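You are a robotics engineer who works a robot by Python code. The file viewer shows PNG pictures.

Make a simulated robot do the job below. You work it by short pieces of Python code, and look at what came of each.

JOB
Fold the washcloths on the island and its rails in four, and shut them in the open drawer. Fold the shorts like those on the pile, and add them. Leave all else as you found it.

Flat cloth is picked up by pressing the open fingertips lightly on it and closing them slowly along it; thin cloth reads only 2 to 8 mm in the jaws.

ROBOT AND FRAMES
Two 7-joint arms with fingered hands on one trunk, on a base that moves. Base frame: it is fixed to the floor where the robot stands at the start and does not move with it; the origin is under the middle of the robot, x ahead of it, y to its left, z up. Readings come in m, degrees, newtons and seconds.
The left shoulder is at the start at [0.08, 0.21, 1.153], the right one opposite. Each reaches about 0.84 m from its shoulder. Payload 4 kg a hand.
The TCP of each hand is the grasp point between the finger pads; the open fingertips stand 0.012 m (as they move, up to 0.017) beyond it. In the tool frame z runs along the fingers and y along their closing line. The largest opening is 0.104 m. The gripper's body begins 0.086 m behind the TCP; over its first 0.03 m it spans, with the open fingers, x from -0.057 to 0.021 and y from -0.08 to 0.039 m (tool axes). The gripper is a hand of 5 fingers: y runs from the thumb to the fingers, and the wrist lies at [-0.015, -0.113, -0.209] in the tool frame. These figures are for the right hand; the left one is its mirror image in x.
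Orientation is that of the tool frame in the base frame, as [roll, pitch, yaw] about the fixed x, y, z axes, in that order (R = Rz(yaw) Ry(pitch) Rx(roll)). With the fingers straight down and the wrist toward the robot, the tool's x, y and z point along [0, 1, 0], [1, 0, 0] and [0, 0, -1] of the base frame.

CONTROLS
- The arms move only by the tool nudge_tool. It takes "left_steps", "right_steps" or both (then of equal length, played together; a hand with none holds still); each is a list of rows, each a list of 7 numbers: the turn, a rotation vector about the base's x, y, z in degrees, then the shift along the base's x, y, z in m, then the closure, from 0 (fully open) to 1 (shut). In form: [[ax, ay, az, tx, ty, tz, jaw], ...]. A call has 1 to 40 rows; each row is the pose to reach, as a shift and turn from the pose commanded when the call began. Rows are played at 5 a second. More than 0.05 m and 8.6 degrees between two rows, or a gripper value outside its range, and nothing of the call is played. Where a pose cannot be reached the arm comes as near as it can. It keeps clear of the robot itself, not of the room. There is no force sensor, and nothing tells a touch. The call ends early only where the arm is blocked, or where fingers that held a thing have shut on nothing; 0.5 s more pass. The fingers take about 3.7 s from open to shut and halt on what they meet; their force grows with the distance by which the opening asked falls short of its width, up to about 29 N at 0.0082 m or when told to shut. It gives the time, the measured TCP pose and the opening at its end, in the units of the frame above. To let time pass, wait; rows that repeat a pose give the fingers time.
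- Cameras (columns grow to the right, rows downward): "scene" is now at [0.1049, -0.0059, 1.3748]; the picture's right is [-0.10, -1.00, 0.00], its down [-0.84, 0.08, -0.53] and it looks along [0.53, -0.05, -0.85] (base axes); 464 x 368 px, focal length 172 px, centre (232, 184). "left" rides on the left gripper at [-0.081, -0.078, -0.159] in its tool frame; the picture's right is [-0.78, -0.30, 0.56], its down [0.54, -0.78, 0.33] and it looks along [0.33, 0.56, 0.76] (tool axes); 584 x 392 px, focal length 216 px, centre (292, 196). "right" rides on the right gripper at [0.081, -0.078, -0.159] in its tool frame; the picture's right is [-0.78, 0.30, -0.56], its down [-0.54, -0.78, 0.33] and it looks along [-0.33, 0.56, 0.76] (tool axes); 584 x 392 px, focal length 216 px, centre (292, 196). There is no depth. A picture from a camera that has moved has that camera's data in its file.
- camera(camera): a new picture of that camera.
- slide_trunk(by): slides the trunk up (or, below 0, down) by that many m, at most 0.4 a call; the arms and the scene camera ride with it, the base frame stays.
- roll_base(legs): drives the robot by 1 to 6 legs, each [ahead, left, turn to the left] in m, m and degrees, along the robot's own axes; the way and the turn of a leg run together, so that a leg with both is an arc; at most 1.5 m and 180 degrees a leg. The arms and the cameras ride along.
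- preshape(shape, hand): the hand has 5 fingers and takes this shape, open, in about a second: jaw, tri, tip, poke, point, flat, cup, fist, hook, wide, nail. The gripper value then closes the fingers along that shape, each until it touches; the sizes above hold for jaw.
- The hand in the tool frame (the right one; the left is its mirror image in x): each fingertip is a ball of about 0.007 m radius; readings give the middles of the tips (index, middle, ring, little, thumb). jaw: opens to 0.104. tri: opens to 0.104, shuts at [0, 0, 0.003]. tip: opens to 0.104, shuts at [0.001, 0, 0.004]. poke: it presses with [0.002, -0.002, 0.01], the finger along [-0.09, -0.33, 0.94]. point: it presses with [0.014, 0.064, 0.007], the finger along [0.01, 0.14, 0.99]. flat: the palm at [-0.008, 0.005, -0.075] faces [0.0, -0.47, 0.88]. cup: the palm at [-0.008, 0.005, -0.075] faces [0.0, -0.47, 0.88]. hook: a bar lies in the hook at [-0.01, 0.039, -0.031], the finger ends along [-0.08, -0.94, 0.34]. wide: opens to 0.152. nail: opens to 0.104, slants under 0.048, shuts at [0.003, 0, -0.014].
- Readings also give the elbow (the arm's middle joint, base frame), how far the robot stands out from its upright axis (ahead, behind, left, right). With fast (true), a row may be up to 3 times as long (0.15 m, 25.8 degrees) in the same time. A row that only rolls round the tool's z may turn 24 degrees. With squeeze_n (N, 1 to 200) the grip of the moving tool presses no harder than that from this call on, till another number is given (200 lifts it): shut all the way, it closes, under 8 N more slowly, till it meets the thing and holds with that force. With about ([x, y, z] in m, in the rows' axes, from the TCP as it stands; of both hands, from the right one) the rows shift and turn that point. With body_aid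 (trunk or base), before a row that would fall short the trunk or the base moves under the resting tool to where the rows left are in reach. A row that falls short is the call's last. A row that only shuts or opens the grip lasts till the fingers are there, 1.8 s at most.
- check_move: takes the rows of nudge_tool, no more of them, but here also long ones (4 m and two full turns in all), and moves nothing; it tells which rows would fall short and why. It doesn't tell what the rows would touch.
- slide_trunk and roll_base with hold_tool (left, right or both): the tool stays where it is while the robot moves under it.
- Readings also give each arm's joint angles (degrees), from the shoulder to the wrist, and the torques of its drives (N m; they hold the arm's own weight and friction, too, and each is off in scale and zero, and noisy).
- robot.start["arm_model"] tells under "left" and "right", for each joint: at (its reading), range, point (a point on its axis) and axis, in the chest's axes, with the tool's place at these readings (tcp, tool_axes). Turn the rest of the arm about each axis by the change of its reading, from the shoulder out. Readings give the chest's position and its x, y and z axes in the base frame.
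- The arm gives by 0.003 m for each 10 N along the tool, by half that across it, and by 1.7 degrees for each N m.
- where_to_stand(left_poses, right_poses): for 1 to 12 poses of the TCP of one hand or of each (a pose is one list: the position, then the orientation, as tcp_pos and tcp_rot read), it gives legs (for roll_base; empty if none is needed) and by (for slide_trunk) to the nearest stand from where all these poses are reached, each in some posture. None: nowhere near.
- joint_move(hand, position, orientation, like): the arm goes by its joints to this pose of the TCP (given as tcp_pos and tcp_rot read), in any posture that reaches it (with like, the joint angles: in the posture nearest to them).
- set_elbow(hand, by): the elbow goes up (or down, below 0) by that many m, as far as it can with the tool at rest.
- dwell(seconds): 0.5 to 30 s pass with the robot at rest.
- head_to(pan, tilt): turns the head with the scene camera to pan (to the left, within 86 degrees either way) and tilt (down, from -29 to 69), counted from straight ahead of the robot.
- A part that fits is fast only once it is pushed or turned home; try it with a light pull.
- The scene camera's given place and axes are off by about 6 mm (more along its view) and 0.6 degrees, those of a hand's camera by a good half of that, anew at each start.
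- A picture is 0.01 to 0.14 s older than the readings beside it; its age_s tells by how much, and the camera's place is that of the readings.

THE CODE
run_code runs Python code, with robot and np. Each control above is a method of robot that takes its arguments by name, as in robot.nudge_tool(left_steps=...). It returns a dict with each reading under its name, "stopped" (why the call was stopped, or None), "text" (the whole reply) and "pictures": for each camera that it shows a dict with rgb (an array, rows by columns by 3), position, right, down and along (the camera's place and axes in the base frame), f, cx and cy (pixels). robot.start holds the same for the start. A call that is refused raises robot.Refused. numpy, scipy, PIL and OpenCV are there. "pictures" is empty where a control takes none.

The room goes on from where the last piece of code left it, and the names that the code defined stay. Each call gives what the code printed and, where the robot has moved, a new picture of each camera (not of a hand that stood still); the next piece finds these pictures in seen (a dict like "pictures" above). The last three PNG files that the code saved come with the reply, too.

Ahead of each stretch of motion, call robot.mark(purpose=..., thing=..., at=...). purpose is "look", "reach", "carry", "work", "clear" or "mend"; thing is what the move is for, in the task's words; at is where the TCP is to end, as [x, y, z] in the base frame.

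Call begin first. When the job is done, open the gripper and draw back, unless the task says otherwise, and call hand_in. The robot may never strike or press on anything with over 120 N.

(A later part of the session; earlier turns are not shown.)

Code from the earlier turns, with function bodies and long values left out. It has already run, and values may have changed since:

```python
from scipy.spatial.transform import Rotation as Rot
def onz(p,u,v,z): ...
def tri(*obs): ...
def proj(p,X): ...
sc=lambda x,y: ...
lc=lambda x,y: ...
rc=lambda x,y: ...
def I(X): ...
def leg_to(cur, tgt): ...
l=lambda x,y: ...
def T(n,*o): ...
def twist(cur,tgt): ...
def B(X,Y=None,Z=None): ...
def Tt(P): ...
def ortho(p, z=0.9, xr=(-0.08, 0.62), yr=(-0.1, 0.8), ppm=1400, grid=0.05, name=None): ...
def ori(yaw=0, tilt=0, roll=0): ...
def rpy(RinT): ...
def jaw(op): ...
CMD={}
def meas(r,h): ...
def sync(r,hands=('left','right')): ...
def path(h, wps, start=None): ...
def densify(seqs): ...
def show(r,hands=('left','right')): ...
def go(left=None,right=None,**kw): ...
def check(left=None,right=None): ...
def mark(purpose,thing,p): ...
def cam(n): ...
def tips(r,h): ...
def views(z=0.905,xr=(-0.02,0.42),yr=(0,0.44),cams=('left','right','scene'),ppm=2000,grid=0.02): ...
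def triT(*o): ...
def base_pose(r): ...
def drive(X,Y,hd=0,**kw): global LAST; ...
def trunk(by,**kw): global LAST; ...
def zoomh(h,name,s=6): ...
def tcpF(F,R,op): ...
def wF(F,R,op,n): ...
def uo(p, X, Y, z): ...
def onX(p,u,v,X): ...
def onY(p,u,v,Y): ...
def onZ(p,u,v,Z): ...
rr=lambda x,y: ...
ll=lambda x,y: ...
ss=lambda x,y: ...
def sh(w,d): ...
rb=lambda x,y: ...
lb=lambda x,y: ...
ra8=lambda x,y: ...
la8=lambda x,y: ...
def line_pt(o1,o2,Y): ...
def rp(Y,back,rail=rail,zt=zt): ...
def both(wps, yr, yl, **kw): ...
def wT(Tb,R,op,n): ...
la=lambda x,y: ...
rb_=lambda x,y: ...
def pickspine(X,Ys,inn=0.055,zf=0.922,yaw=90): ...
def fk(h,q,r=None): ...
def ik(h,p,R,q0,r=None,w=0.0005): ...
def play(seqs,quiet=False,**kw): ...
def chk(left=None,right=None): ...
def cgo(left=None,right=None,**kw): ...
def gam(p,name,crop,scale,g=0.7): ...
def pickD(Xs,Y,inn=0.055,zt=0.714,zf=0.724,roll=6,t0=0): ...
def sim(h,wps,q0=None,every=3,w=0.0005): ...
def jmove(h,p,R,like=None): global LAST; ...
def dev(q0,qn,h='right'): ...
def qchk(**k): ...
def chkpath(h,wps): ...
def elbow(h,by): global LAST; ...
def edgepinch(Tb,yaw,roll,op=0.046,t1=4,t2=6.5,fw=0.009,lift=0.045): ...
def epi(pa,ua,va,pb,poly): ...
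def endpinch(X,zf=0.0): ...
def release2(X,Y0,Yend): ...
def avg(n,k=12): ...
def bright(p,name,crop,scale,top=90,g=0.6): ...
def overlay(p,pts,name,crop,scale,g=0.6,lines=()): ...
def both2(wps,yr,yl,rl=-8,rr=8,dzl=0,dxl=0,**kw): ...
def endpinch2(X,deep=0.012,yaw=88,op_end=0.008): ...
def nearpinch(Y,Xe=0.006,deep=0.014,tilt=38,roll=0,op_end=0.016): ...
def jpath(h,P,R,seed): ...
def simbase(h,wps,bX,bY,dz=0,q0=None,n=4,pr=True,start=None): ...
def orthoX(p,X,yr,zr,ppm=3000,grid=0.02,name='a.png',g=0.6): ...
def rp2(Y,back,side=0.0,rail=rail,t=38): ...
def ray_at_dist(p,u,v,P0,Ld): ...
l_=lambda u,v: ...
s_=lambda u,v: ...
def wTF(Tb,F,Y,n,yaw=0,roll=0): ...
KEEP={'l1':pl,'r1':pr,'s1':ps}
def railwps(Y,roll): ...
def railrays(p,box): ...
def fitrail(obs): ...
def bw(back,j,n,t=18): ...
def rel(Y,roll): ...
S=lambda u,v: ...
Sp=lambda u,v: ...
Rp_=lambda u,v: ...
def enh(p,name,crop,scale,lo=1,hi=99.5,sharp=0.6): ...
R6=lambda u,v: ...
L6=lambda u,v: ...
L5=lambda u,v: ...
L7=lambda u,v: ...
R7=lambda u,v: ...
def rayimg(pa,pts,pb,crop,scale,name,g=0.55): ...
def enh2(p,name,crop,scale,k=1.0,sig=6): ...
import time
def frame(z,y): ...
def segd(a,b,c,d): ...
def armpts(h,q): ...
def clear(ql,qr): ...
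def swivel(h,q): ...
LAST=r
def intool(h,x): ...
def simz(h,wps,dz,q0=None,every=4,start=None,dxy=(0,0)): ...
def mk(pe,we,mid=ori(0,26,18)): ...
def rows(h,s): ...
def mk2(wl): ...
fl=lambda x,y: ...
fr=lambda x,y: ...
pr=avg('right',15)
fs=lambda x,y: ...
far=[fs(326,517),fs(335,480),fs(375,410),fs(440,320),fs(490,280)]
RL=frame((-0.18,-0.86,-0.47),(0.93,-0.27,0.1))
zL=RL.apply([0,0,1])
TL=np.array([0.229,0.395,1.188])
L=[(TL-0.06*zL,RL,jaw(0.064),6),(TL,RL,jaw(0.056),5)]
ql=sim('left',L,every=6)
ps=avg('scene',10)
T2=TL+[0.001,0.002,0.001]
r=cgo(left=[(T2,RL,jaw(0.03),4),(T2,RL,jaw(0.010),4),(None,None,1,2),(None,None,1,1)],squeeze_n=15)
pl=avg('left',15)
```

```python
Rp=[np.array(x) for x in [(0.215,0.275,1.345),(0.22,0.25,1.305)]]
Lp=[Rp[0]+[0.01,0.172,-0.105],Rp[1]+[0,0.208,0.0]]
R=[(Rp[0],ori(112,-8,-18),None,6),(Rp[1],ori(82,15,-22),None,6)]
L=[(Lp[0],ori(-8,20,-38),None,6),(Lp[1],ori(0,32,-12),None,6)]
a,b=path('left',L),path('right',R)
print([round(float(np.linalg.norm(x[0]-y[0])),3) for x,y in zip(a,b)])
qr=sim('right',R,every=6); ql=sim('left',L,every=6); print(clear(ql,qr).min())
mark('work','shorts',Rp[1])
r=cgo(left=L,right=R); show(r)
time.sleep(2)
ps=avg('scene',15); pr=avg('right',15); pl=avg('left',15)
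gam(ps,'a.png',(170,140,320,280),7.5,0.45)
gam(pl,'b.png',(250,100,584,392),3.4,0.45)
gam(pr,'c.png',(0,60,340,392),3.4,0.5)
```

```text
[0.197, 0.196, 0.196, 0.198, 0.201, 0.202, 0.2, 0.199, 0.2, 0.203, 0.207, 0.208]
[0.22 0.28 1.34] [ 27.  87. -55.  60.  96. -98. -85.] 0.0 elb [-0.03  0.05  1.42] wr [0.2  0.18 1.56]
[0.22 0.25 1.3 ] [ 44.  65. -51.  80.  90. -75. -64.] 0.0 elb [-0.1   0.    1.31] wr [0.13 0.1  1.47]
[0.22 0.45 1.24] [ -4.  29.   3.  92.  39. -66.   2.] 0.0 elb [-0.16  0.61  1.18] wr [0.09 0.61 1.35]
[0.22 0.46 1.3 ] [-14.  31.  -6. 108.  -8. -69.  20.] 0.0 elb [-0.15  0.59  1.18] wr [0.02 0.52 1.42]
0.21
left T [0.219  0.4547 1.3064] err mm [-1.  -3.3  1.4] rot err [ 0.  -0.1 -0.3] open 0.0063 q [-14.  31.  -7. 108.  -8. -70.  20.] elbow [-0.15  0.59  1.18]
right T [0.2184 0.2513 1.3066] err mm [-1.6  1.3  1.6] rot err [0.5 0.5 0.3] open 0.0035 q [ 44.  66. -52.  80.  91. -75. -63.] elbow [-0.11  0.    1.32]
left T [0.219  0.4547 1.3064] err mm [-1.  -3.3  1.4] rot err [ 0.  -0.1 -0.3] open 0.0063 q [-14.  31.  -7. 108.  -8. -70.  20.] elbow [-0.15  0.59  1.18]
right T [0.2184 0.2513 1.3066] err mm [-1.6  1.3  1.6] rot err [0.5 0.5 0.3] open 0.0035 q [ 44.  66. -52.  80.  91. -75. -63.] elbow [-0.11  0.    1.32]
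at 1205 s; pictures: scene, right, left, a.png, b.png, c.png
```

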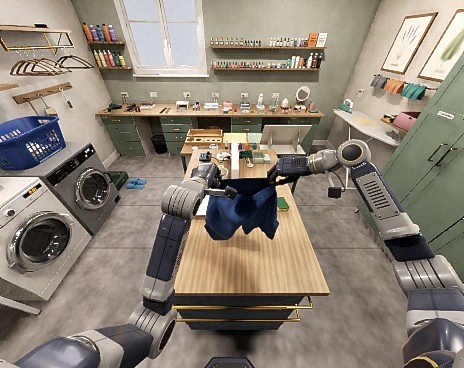

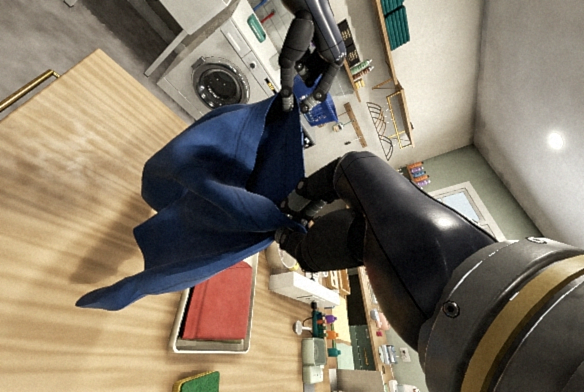

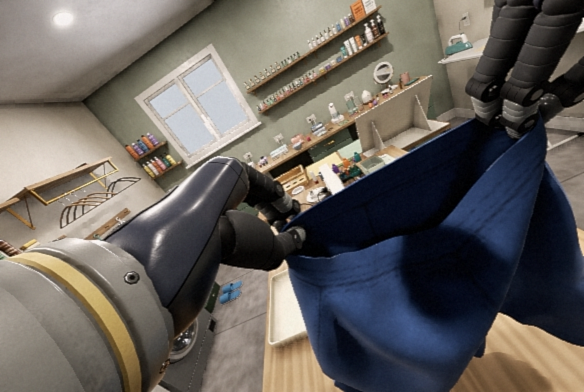

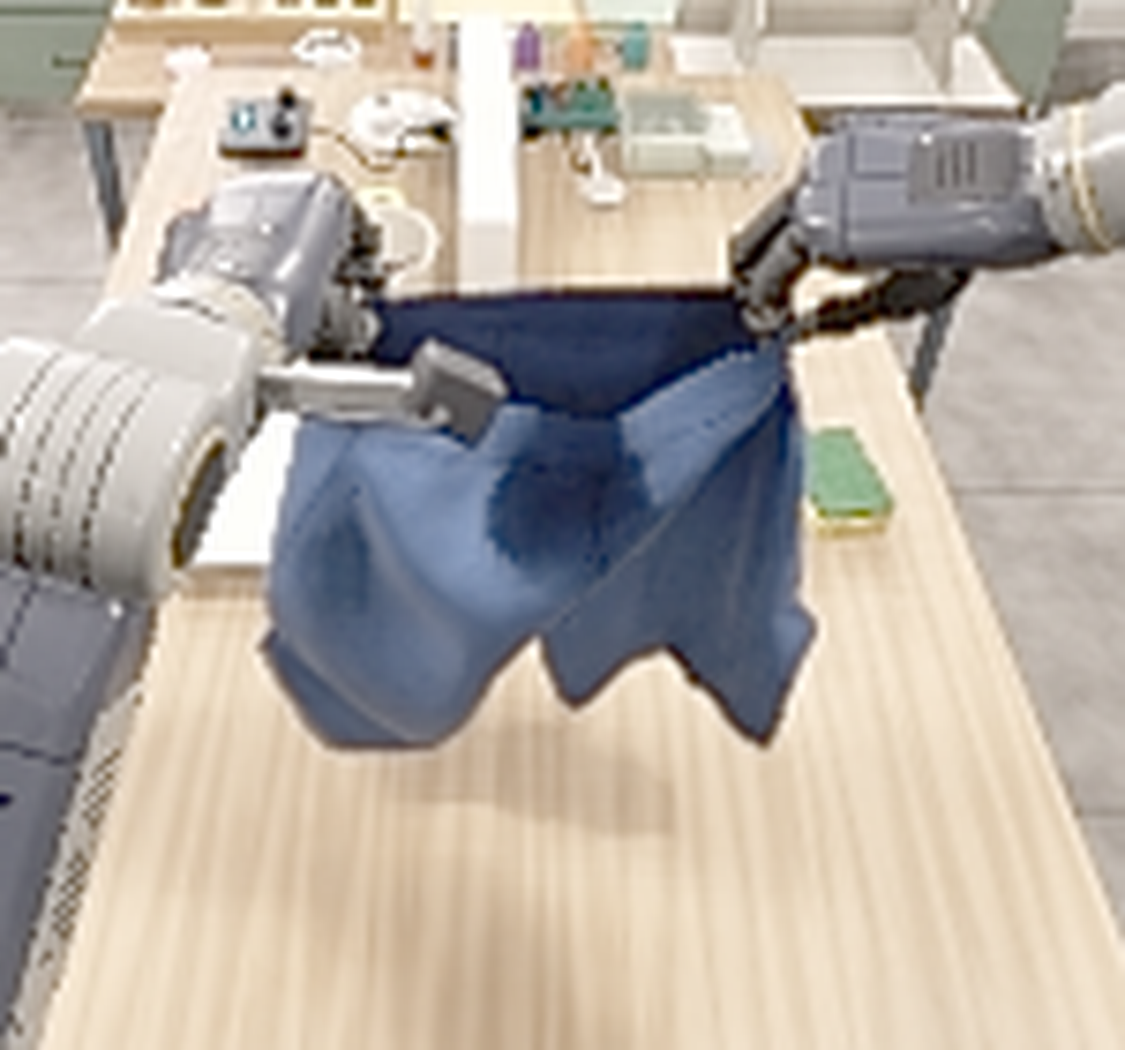

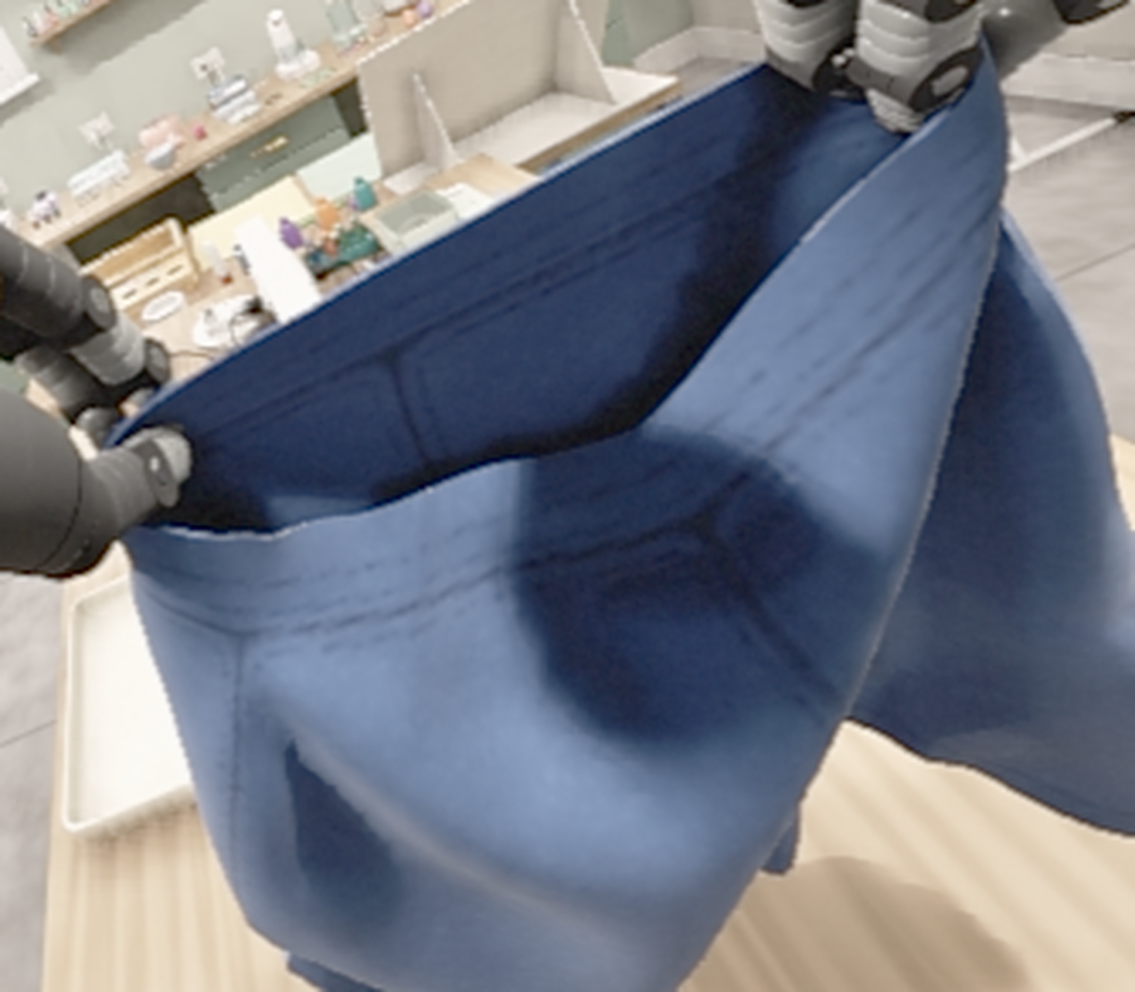

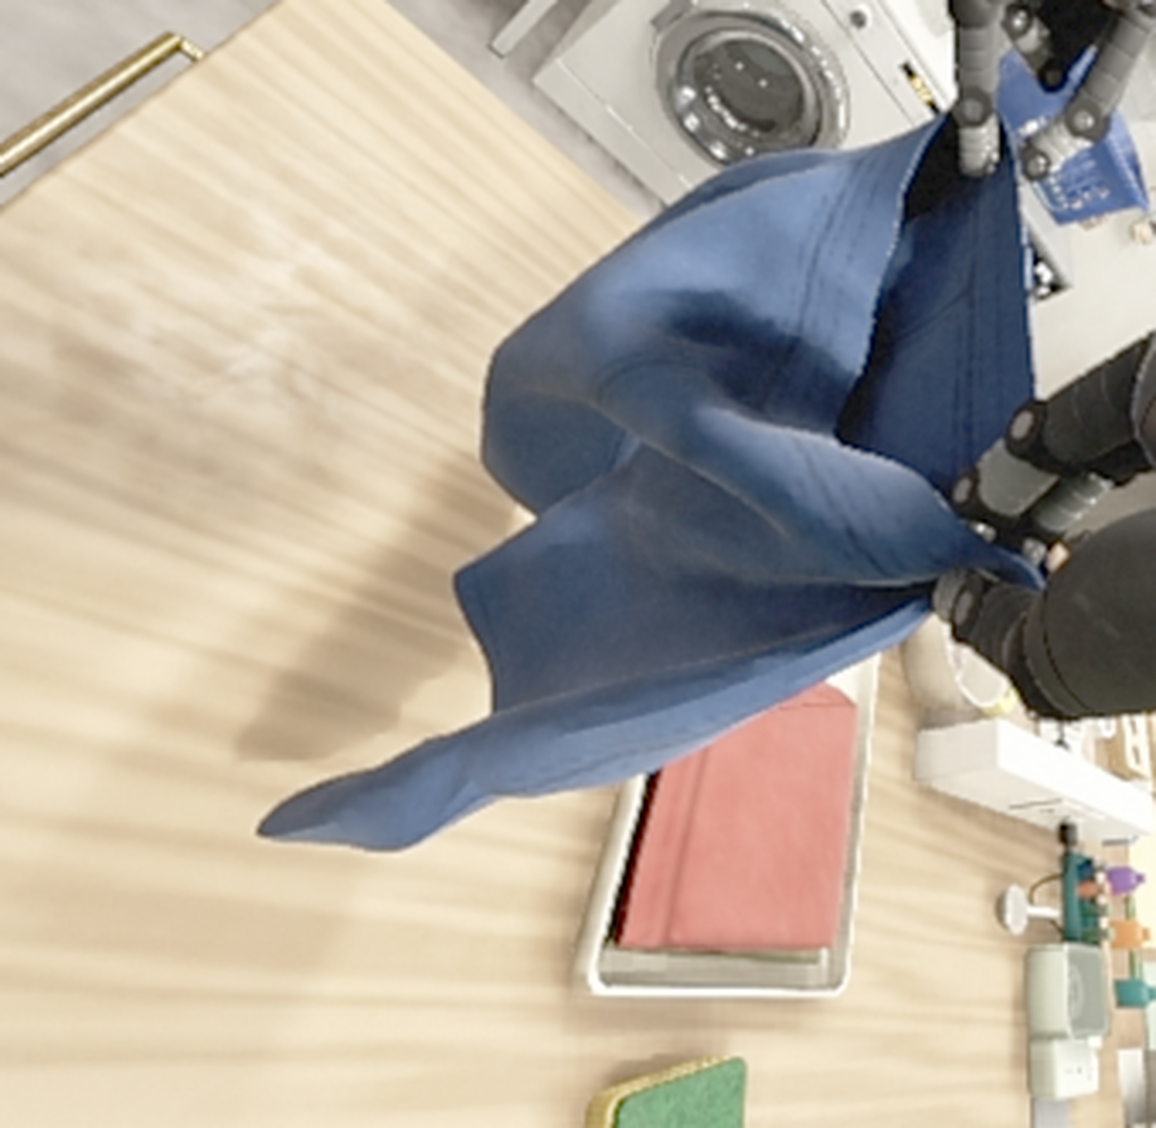

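```python
Rp=[np.array(x) for x in [(0.20,0.28,1.345),(0.18,0.31,1.365)]]
Lp=[Rp[0]+[0.008,0.165,-0.10],Rp[1]+[0.012,0.085,-0.17]]
R=[(Rp[0],ori(115,-8,-18),None,5),(Rp[1],ori(148,-26,-15),None,6),(None,None,None,17)]
RL2=Rot.from_euler('z',6,degrees=True)*RL
RF=ori(-88,58,6)
L=[(Lp[0],ori(-8,20,-38),None,5),(Lp[1],RL2,None,6),(Lp[1],RL2,jaw(0.026),3),(Lp[1]-0.06*RL2.apply([0,0,1]),RL2,jaw(0.034),3),((0.19,0.468,1.21),RF,jaw(0.034),11)]
print((RF*RL2.inv()).magnitude()*57.3)
a,b=path('left',L),path('right',R)
print([round(float(np.linalg.norm(x[0]-y[0])),3) for x,y in zip(a,b)][:12])
qr=sim('right',R,every=14); ql=sim('left',L+[((0.195,0.40,1.17),RF,None,4)],every=8); print(clear(ql,qr).min())
mark('mend','shorts',(0.195,0.40,1.17))
r=cgo(left=L,right=R); show(r)
time.sleep(2); time.sleep(1)
ps=avg('scene',15); pl=avg('left',25)
gam(ps,'a.png',(195,160,295,260),10,0.45)
gam(pl,'b.png',(240,100,470,330),5,0.45)
```

```text
79.95638893492107
[0.205, 0.199, 0.195, 0.193, 0.193, 0.191, 0.189, 0.188, 0.188, 0.19, 0.19, 0.19]
[0.18 0.31 1.36] [  20.   94.  -61.   64.   96. -109. -107.] 0.0 elb [-0.01  0.08  1.46] wr [0.17 0.27 1.6 ]
[0.18 0.31 1.36] [  20.   94.  -61.   64.   96. -109. -107.] 0.0 elb [-0.01  0.08  1.46] wr [0.17 0.27 1.6 ]
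[0.2  0.42 1.21] [ -5.  25.   4.  90.  48. -65.   5.] 0.0 elb [-0.18  0.61  1.17] wr [0.08 0.6  1.31]
[0.2  0.43 1.22] [ -2.  27.   7.  82.  59. -72.   5.] 0.0 elb [-0.17  0.61  1.17] wr [0.11 0.64 1.29]
[0.19 0.47 1.22] [  4.  32.  11.  66.  84. -84. -59.] 0.0 elb [-0.15  0.62  1.18] wr [0.14 0.7  1.24]
[0.2  0.4  1.17] [  -2.   38.    9.   46.   90.  -89. -100.] 0.0 elb [-0.12  0.61  1.2 ] wr [0.18 0.64 1.18]
0.22
left T [0.1899 0.4688 1.2105] err mm [-0.1  0.8  0.5] rot err [ 0.1 -0.5 -0.1] open 0.0333 q [  6.  38.   9.  54.  90. -97. -91.] elbow [-0.12  0.64  1.2 ]
right T [0.1801 0.3104 1.3655] err mm [0.1 0.4 0.5] rot err [ 0.  -0.  -0.2] open 0.0022 q [  23.   98.  -67.   65.  102. -104. -107.] elbow [-0.02  0.07  1.48]
left T [0.1899 0.4688 1.2105] err mm [-0.1  0.8  0.5] rot err [ 0.1 -0.5 -0.1] open 0.0333 q [  6.  38.   9.  54.  90. -97. -91.] elbow [-0.12  0.64  1.2 ]
right T [0.1801 0.3104 1.3655] err mm [0.1 0.4 0.5] rot err [ 0.  -0.  -0.2] open 0.0022 q [  23.   98.  -67.   65.  102. -104. -107.] elbow [-0.02  0.07  1.48]
at 1220 s; pictures: scene, right, left, a.png, b.png
```

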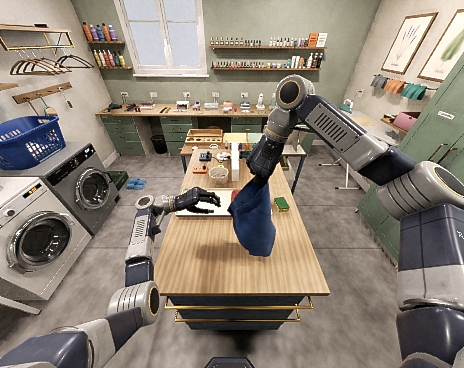

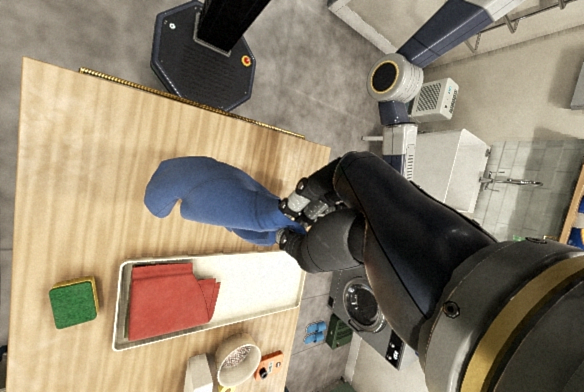

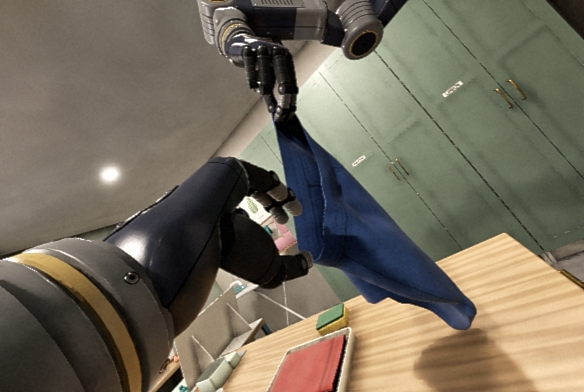

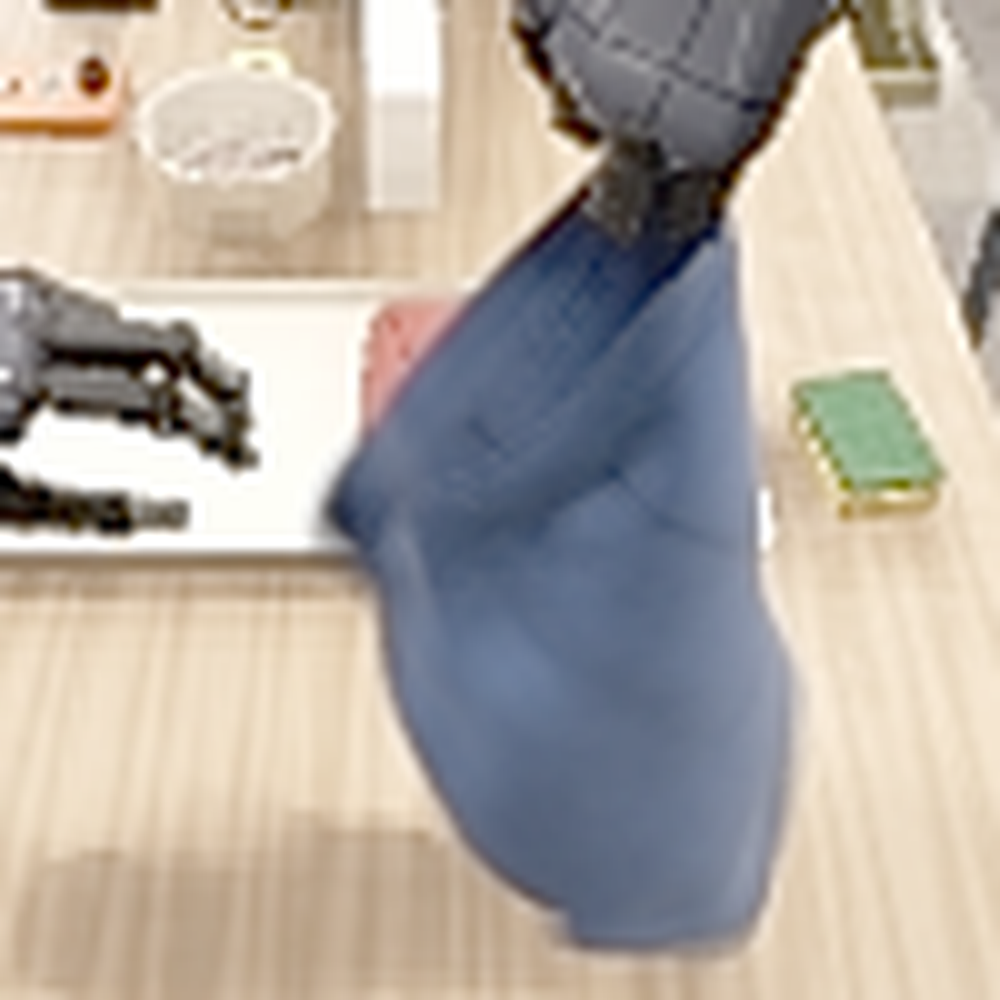

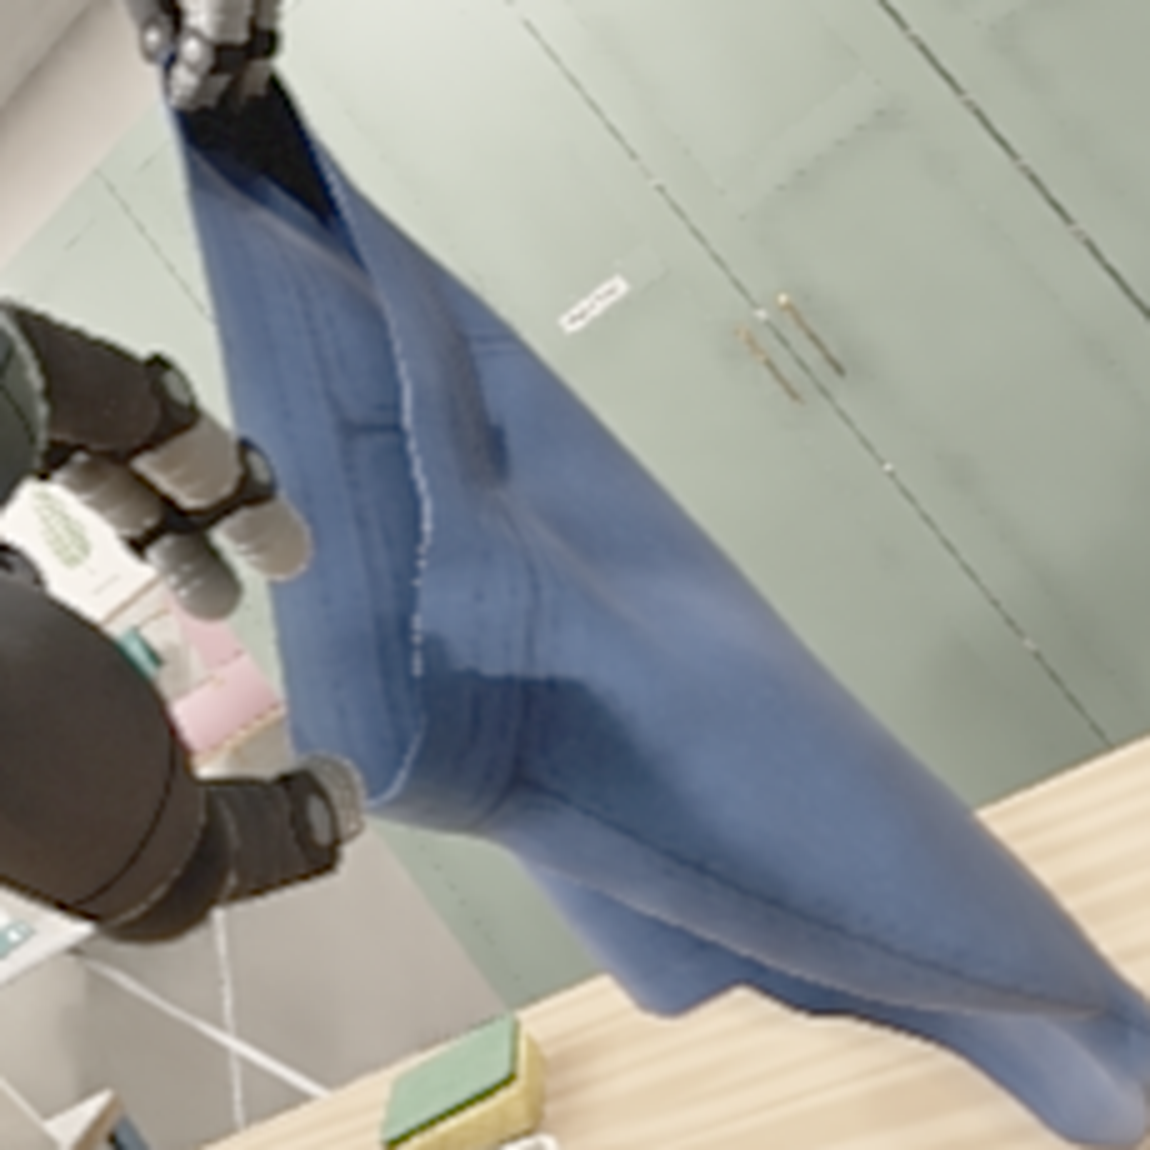

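```python
time.sleep(1)
ps=avg('scene',20); pl=avg('left',25); pr=avg('right',15); KEEP['s19'],KEEP['l19'],KEEP['r19']=ps,pl,pr
fs=lambda x,y:(195+x/10,160+y/10)
sil=[fs(450,340),fs(380,430),fs(340,475),fs(328,510),fs(345,535),fs(375,570),fs(385,650),fs(420,780)]
for nm,uv in [('bottom',(313,261.5)),('band bottom',(335,266.5)),('far',(298,248)),('far2',(296,228))]:
    x=epi(pl,*uv,ps,sil); print(nm,x,intool('left',x[0]))
rayimg(pl,[(313,261.5),(321.4,253),(343,257),(323,233),(325.5,205)],ps,(210,180,270,240),17,'a.png',g=0.45)
gam(pl,'b.png',(280,190,380,290),11,0.5)
gam(pr,'c.png',(240,180,340,270),10,0.45)
```

```text
bottom (array([0.216, 0.427, 1.172]), 0.0001) [ 0.0183 -0.0101  0.059 ]
band bottom (array([0.204, 0.416, 1.153]), 0.0001) [ 0.0038 -0.0205  0.0766]
far (array([0.234, 0.409, 1.191]), 0.0001) [0.0352 0.0157 0.0665]
far2 (array([0.223, 0.403, 1.212]), 0.0002) [0.0249 0.0366 0.0589]
at 1220 s; pictures: a.png, b.png, c.png
```

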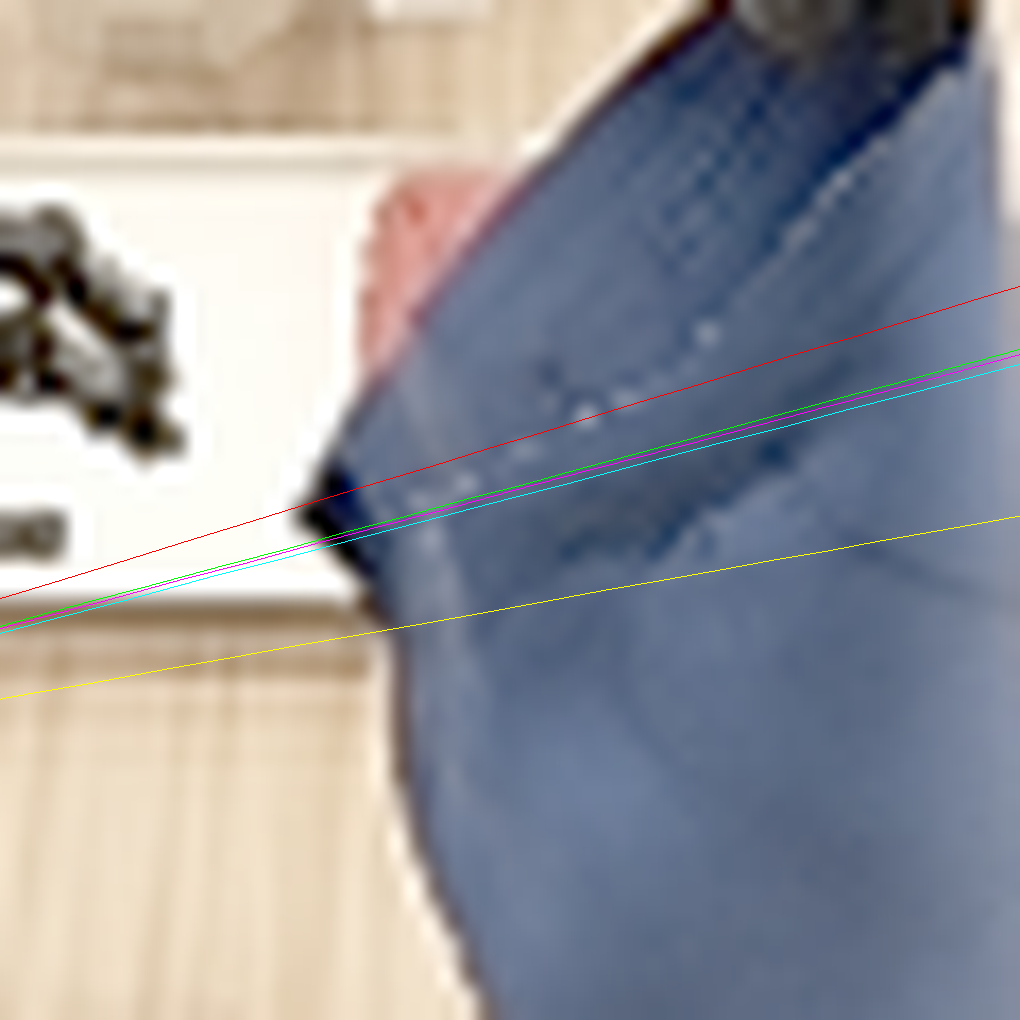

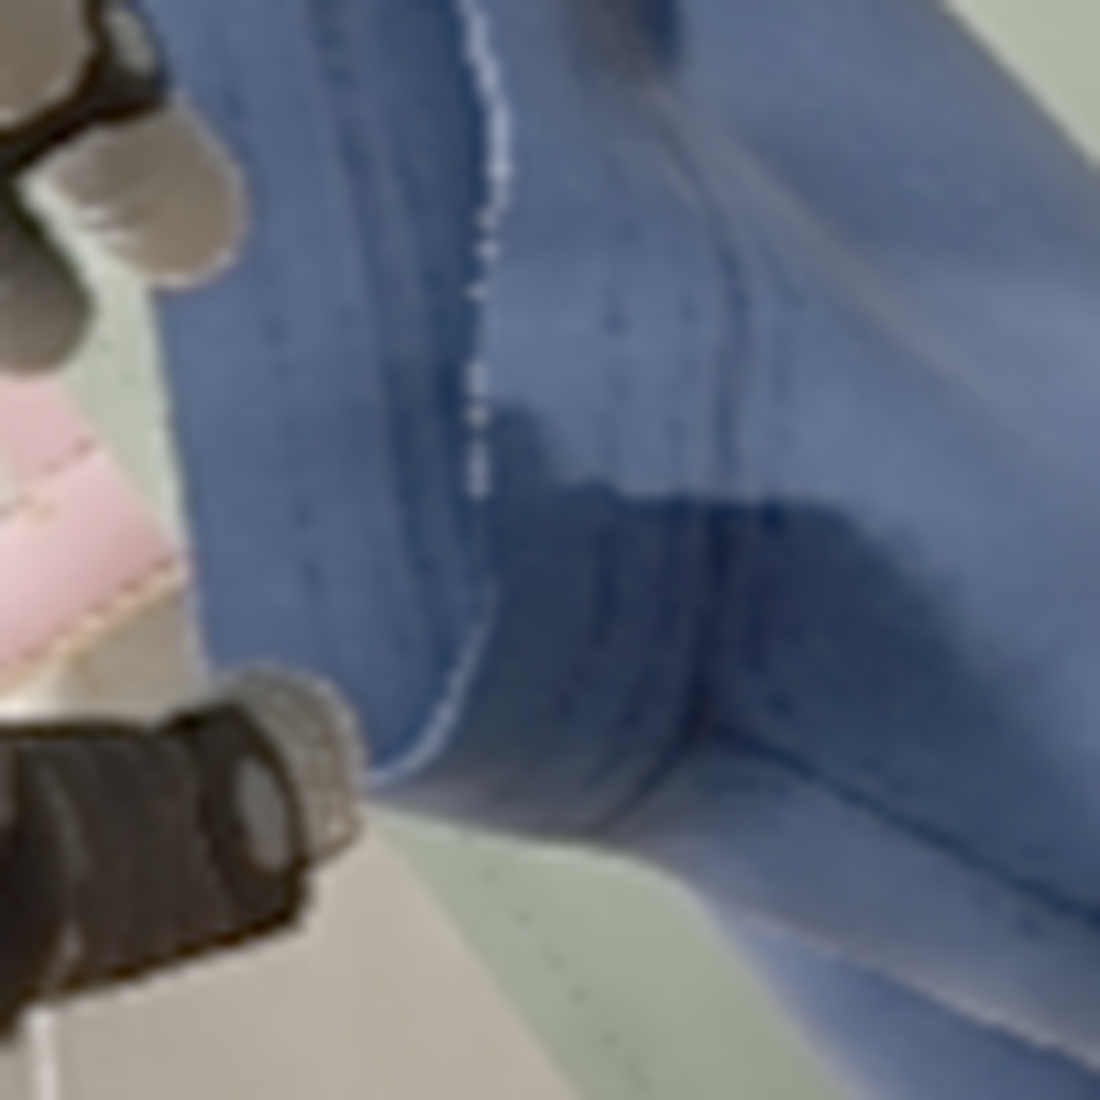

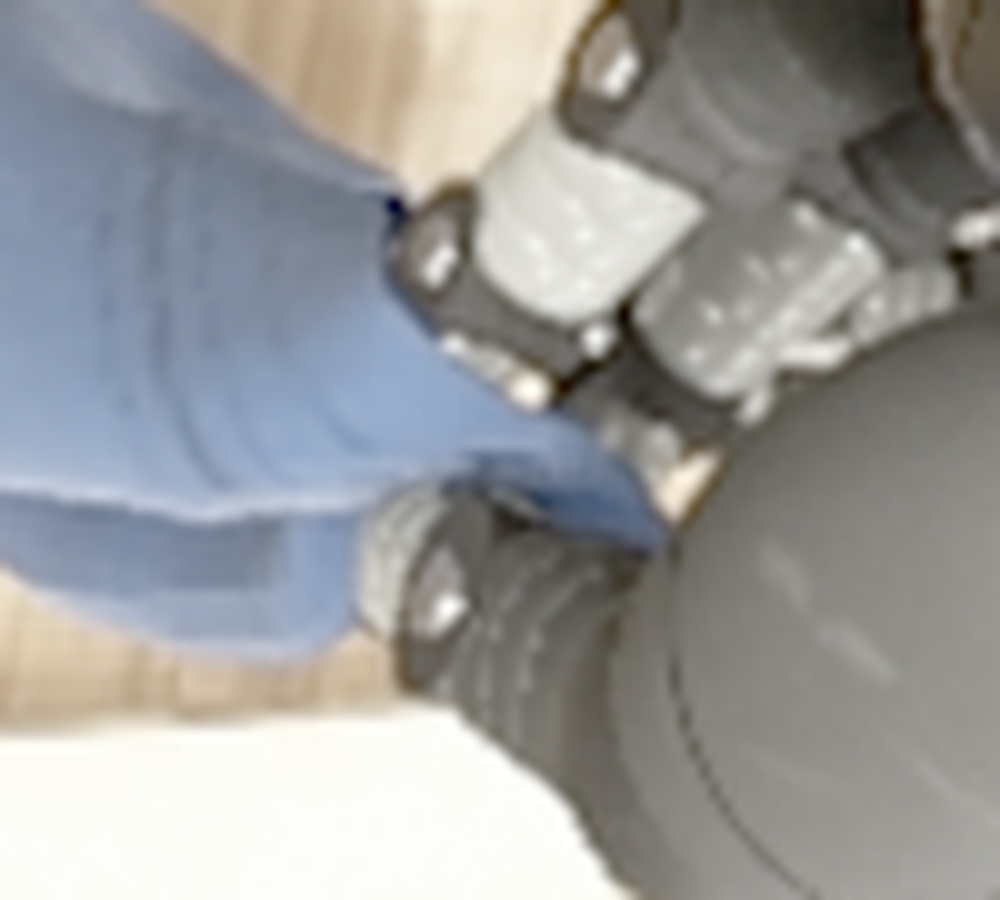

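```python
print(onX(pl,321.6,253.3,0.2))
RF=frame((-0.2,-0.69,-0.69),(0.38,-0.7,0.58)); zF=RF.apply([0,0,1]); print((RF*CMD['left'][1].inv()).magnitude()*57.3)
P1=np.array([0.200,0.422,1.177])
r=cgo(left=[(P1-0.03*zF,RF,jaw(0.030),5)]); show(r,('left',))
time.sleep(0.5)
pl=avg('left',25); ps=avg('scene',12)
gam(pl,'a.png',(240,170,380,310),8,0.5)
gam(ps,'b.png',(205,180,265,240),16,0.45)
```

```text
[0.2    0.4294 1.1759]
32.275171825818035
left T [0.2062 0.4433 1.1982] err mm [0.2 0.5 0.4] rot err [-0.   0.1 -0.1] open 0.0307 q [  5.  47.   3.  47.  77. -93. -61.] elbow [-0.08  0.64  1.23]
left T [0.2062 0.4433 1.1982] err mm [0.2 0.5 0.4] rot err [-0.   0.1 -0.1] open 0.0307 q [  5.  47.   3.  47.  77. -93. -61.] elbow [-0.08  0.64  1.23]
at 1222 s; pictures: scene, left, a.png, b.png
```

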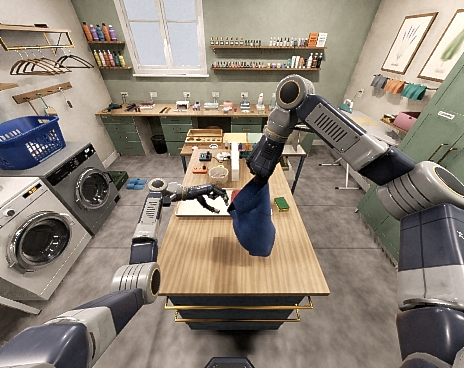

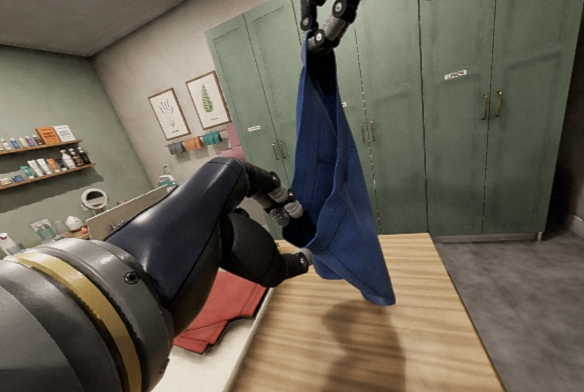

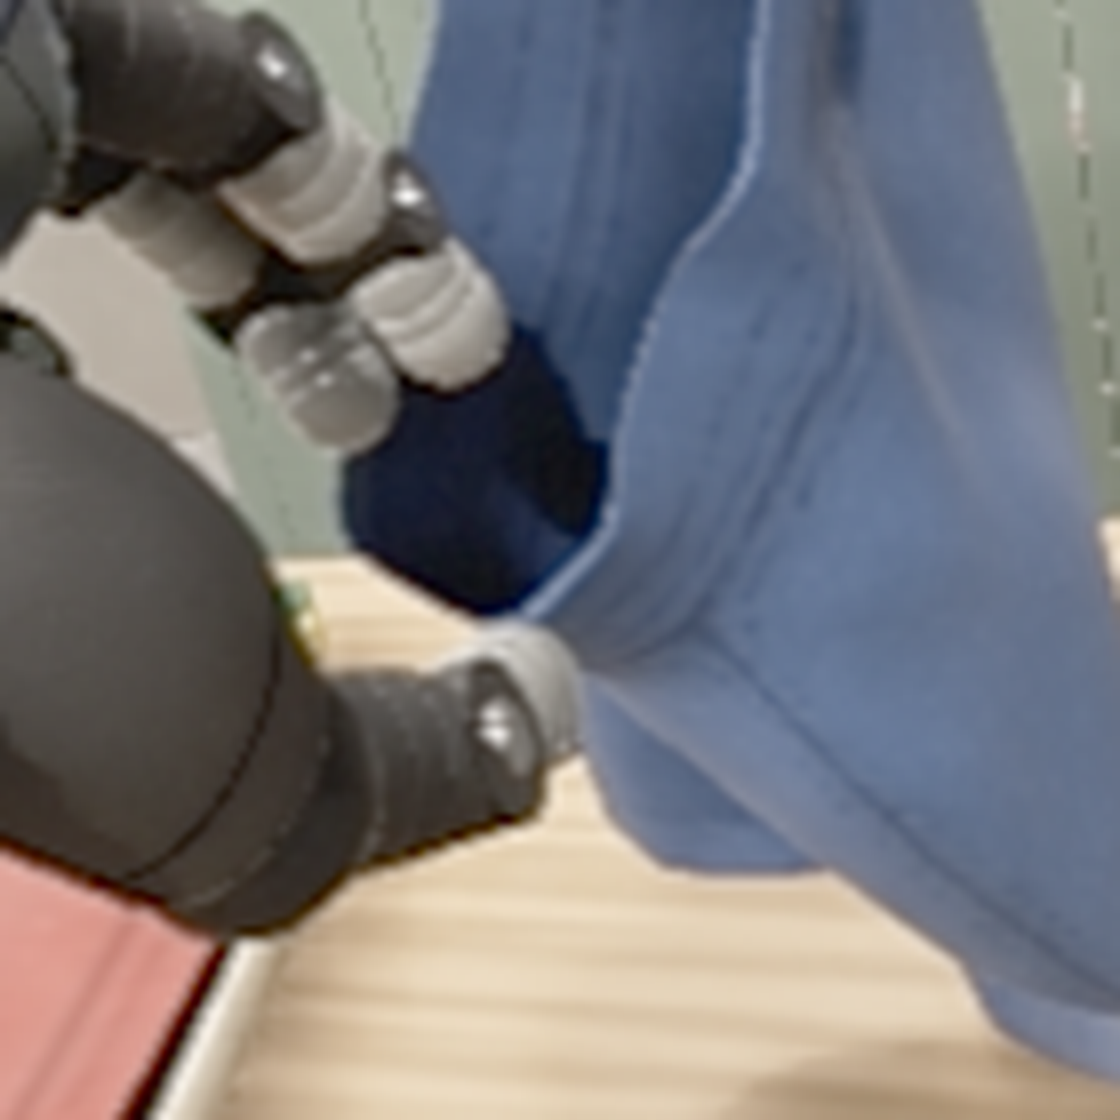

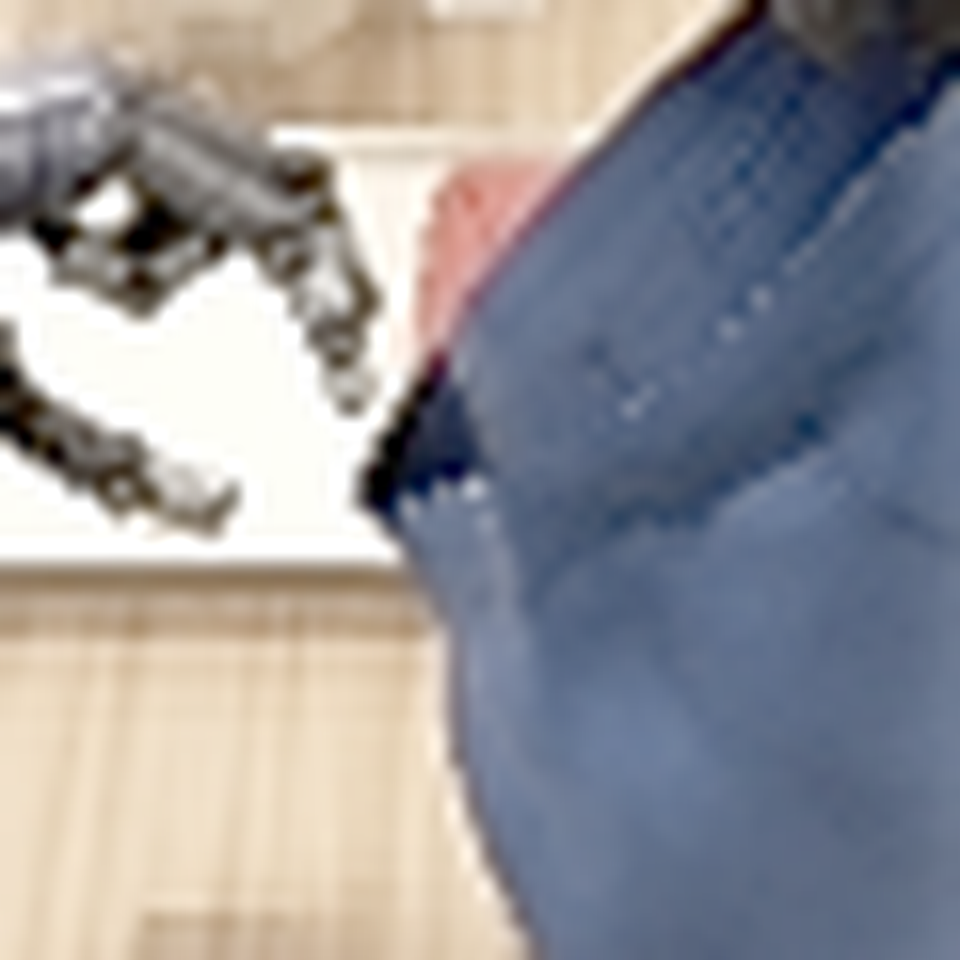

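```python
l19=KEEP['l19']; f8=lambda x,y:(240+x/8,170+y/8)
x=triT((pl,*f8(703,628)),(l19,344,256.8)); print('junction',x,intool('left',x[0]))
e19=[(313,261.5),(318,259.5),(321.6,253.3),(324,245),(323.3,233),(323.5,220),(325.5,205)]
for q in [(520,615),(570,570),(610,520),(625,400),(670,280),(745,180)]:
    x=epi(pl,*f8(*q),l19,e19); print(q,x,intool('left',x[0]))
x=epi(pl,*f8(345,530),l19,[(313,261.5),(303,257),(298,248),(296,228)]); print('far',x,intool('left',x[0]))
x=triT((pl,*f8(1105,985)),(l19,240+740/5,100+885/5)); print(x)
```

```text
junction (array([0.191, 0.406, 1.155]), [0.0011, 0.0011]) [-0.0014 -0.0052  0.0588]
(520, 615) (array([0.207, 0.426, 1.173]), 0.0) [ 0.0086 -0.0024  0.0293]
(570, 570) (array([0.2  , 0.423, 1.177]), 0.0) [ 0.0002 -0.0006  0.03  ]
(610, 520) (array([0.194, 0.422, 1.183]), 0.0) [-0.0078  0.0013  0.0278]
(625, 400) (array([0.193, 0.407, 1.192]), 0.0001) [-0.0147  0.0169  0.0321]
(670, 280) (array([0.186, 0.398, 1.203]), 0.0) [-0.0268  0.027   0.0322]
(745, 180) (array([0.176, 0.394, 1.214]), 0.0011) [-0.0409  0.0325  0.0294]
far (array([0.232, 0.414, 1.18 ]), 0.0007) [0.0264 0.0199 0.0277]
(array([0.146, 0.45 , 1.138]), [0.0039, 0.0039])
at 1222 s; pictures: none, as the robot has not moved
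```

```python
p0=CMD['left'][0]; T1=p0+RF.apply([0.000,-0.004,0.051])
r=cgo(left=[(p0+RF.apply([0.004,-0.002,0.025]),RF,jaw(0.024),3),(T1,RF,jaw(0.022),3),(T1,RF,jaw(0.008),3),(None,None,1,2),(None,None,1,1)],squeeze_n=15); show(r,('left',))
pl=avg('left',15)
gam(pl,'a.png',(240,170,380,310),8,0.5)
```

```text
left T [0.1943 0.4108 1.1609] err mm [0.  0.5 0.8] rot err [-0.1 -0.  -0.1] open 0.005 q [  1.  43.   3.  47.  77. -88. -65.] elbow [-0.1   0.62  1.21]
left T [0.1943 0.4108 1.1609] err mm [0.  0.5 0.8] rot err [-0.1 -0.  -0.1] open 0.005 q [  1.  43.   3.  47.  77. -88. -65.] elbow [-0.1   0.62  1.21]
at 1227 s; pictures: scene, left, a.png
```

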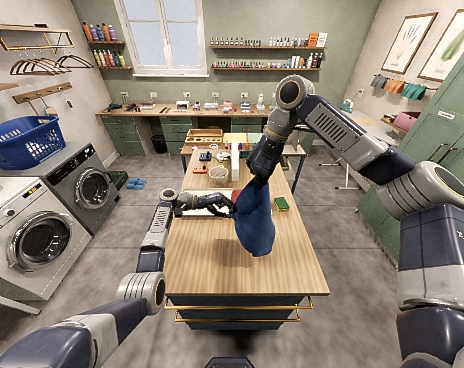

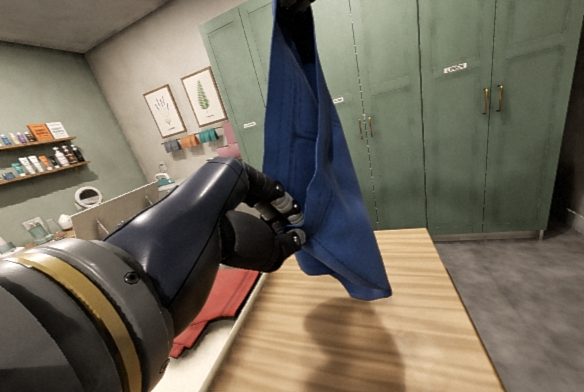

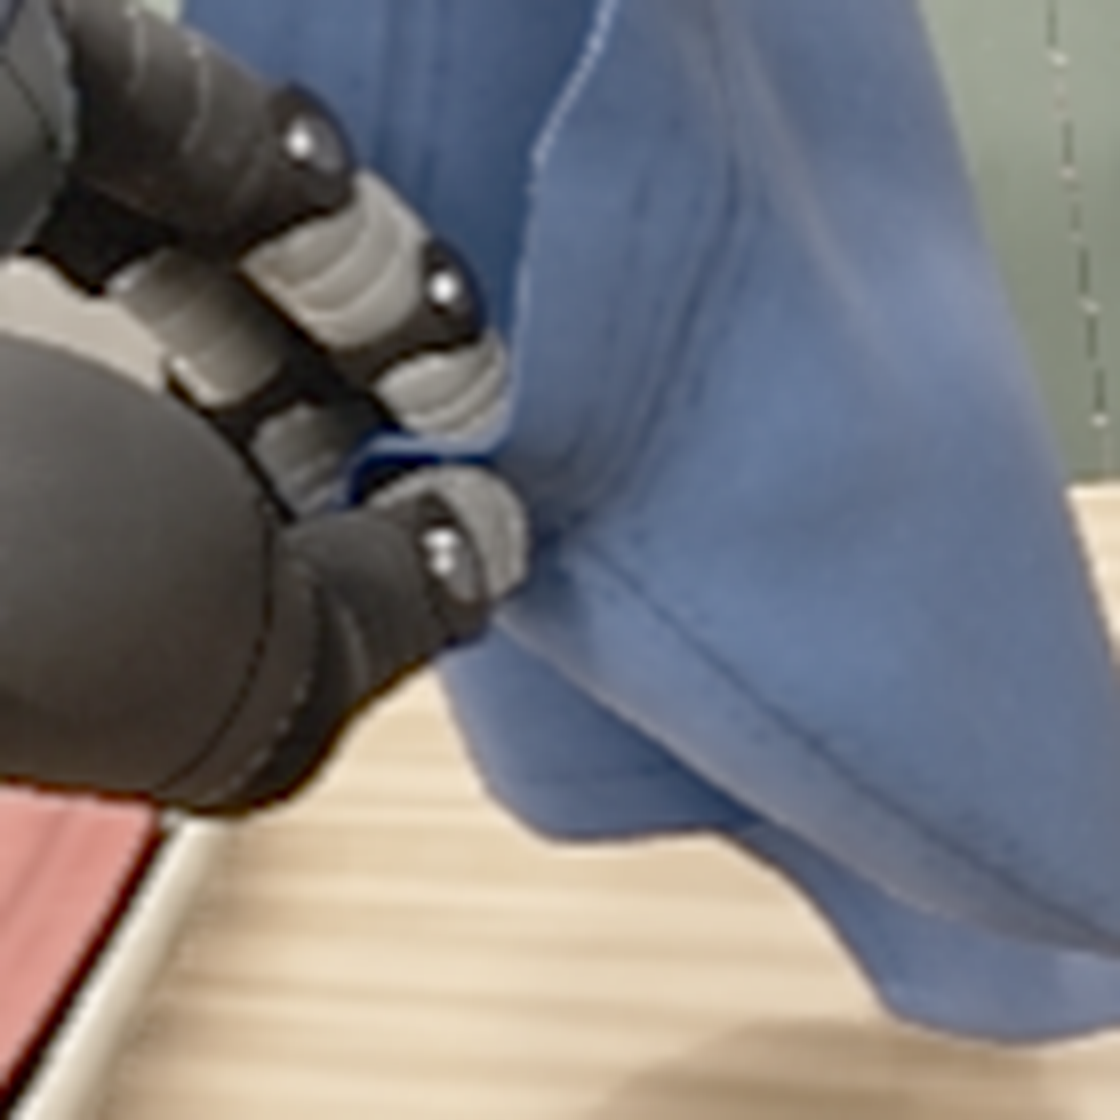

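```python
Rp=[np.array(x) for x in [(0.19,0.27,1.345),(0.20,0.24,1.305)]]
Lp=[Rp[0]+[0.006,0.19,-0.118],Rp[1]+[0,0.230,0.0]]
R=[(Rp[0],ori(116,-8,-16),None,6),(Rp[1],ori(86,12,-15),None,6)]
L=[(Lp[0],ori(-80,30,5),None,6),(Lp[1],ori(-86,12,15),None,6)]
a,b=path('left',L),path('right',R)
print([round(float(np.linalg.norm(x[0]-y[0])),3) for x,y in zip(a,b)])
qr=sim('right',R,every=6); ql=sim('left',L,every=6); print(clear(ql,qr).min())
mark('work','shorts',Rp[1])
r=cgo(left=L,right=R); show(r)
time.sleep(2)
ps=avg('scene',15); pr=avg('right',15); pl=avg('left',15)
gam(ps,'a.png',(170,140,320,280),7.5,0.45)
gam(pl,'b.png',(250,60,584,392),3.4,0.45)
gam(pr,'c.png',(0,60,340,392),3.4,0.5)
```

```text
[0.227, 0.225, 0.223, 0.222, 0.224, 0.224, 0.222, 0.22, 0.221, 0.225, 0.228, 0.23]
[0.19 0.27 1.34] [ 32.  91. -64.  63. 107. -97. -86.] 0.0 elb [-0.04  0.03  1.44] wr [0.19 0.18 1.56]
[0.2  0.24 1.3 ] [ 47.  75. -61.  75. 105. -78. -66.] 0.0 elb [-0.1  -0.02  1.36] wr [0.15 0.09 1.48]
[0.2  0.46 1.23] [  6.  41.  -2.  74.  67. -91. -68.] 0.0 elb [-0.11  0.64  1.21] wr [0.16 0.66 1.35]
[0.2  0.47 1.3 ] [   6.   56.  -10.   79.   56. -101.  -60.] 0.0 elb [-0.05  0.65  1.26] wr [0.15 0.62 1.48]
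0.23
left T [0.1998 0.4701 1.3055] err mm [-0.2  0.1  0.5] rot err [ 0.  -0.1  0. ] open 0.005 q [   7.   56.  -11.   80.   57. -100.  -59.] elbow [-0.05  0.65  1.26]
right T [0.1997 0.2406 1.3053] err mm [-0.3  0.6  0.3] rot err [-0.3  0.3  0. ] open 0.0022 q [ 47.  76. -61.  76. 105. -78. -65.] elbow [-0.1  -0.02  1.36]
left T [0.1998 0.4701 1.3055] err mm [-0.2  0.1  0.5] rot err [ 0.  -0.1  0. ] open 0.005 q [   7.   56.  -11.   80.   57. -100.  -59.] elbow [-0.05  0.65  1.26]
right T [0.1997 0.2406 1.3053] err mm [-0.3  0.6  0.3] rot err [-0.3  0.3  0. ] open 0.0022 q [ 47.  76. -61.  76. 105. -78. -65.] elbow [-0.1  -0.02  1.36]
at 1235 s; pictures: scene, right, left, a.png, b.png, c.png
```

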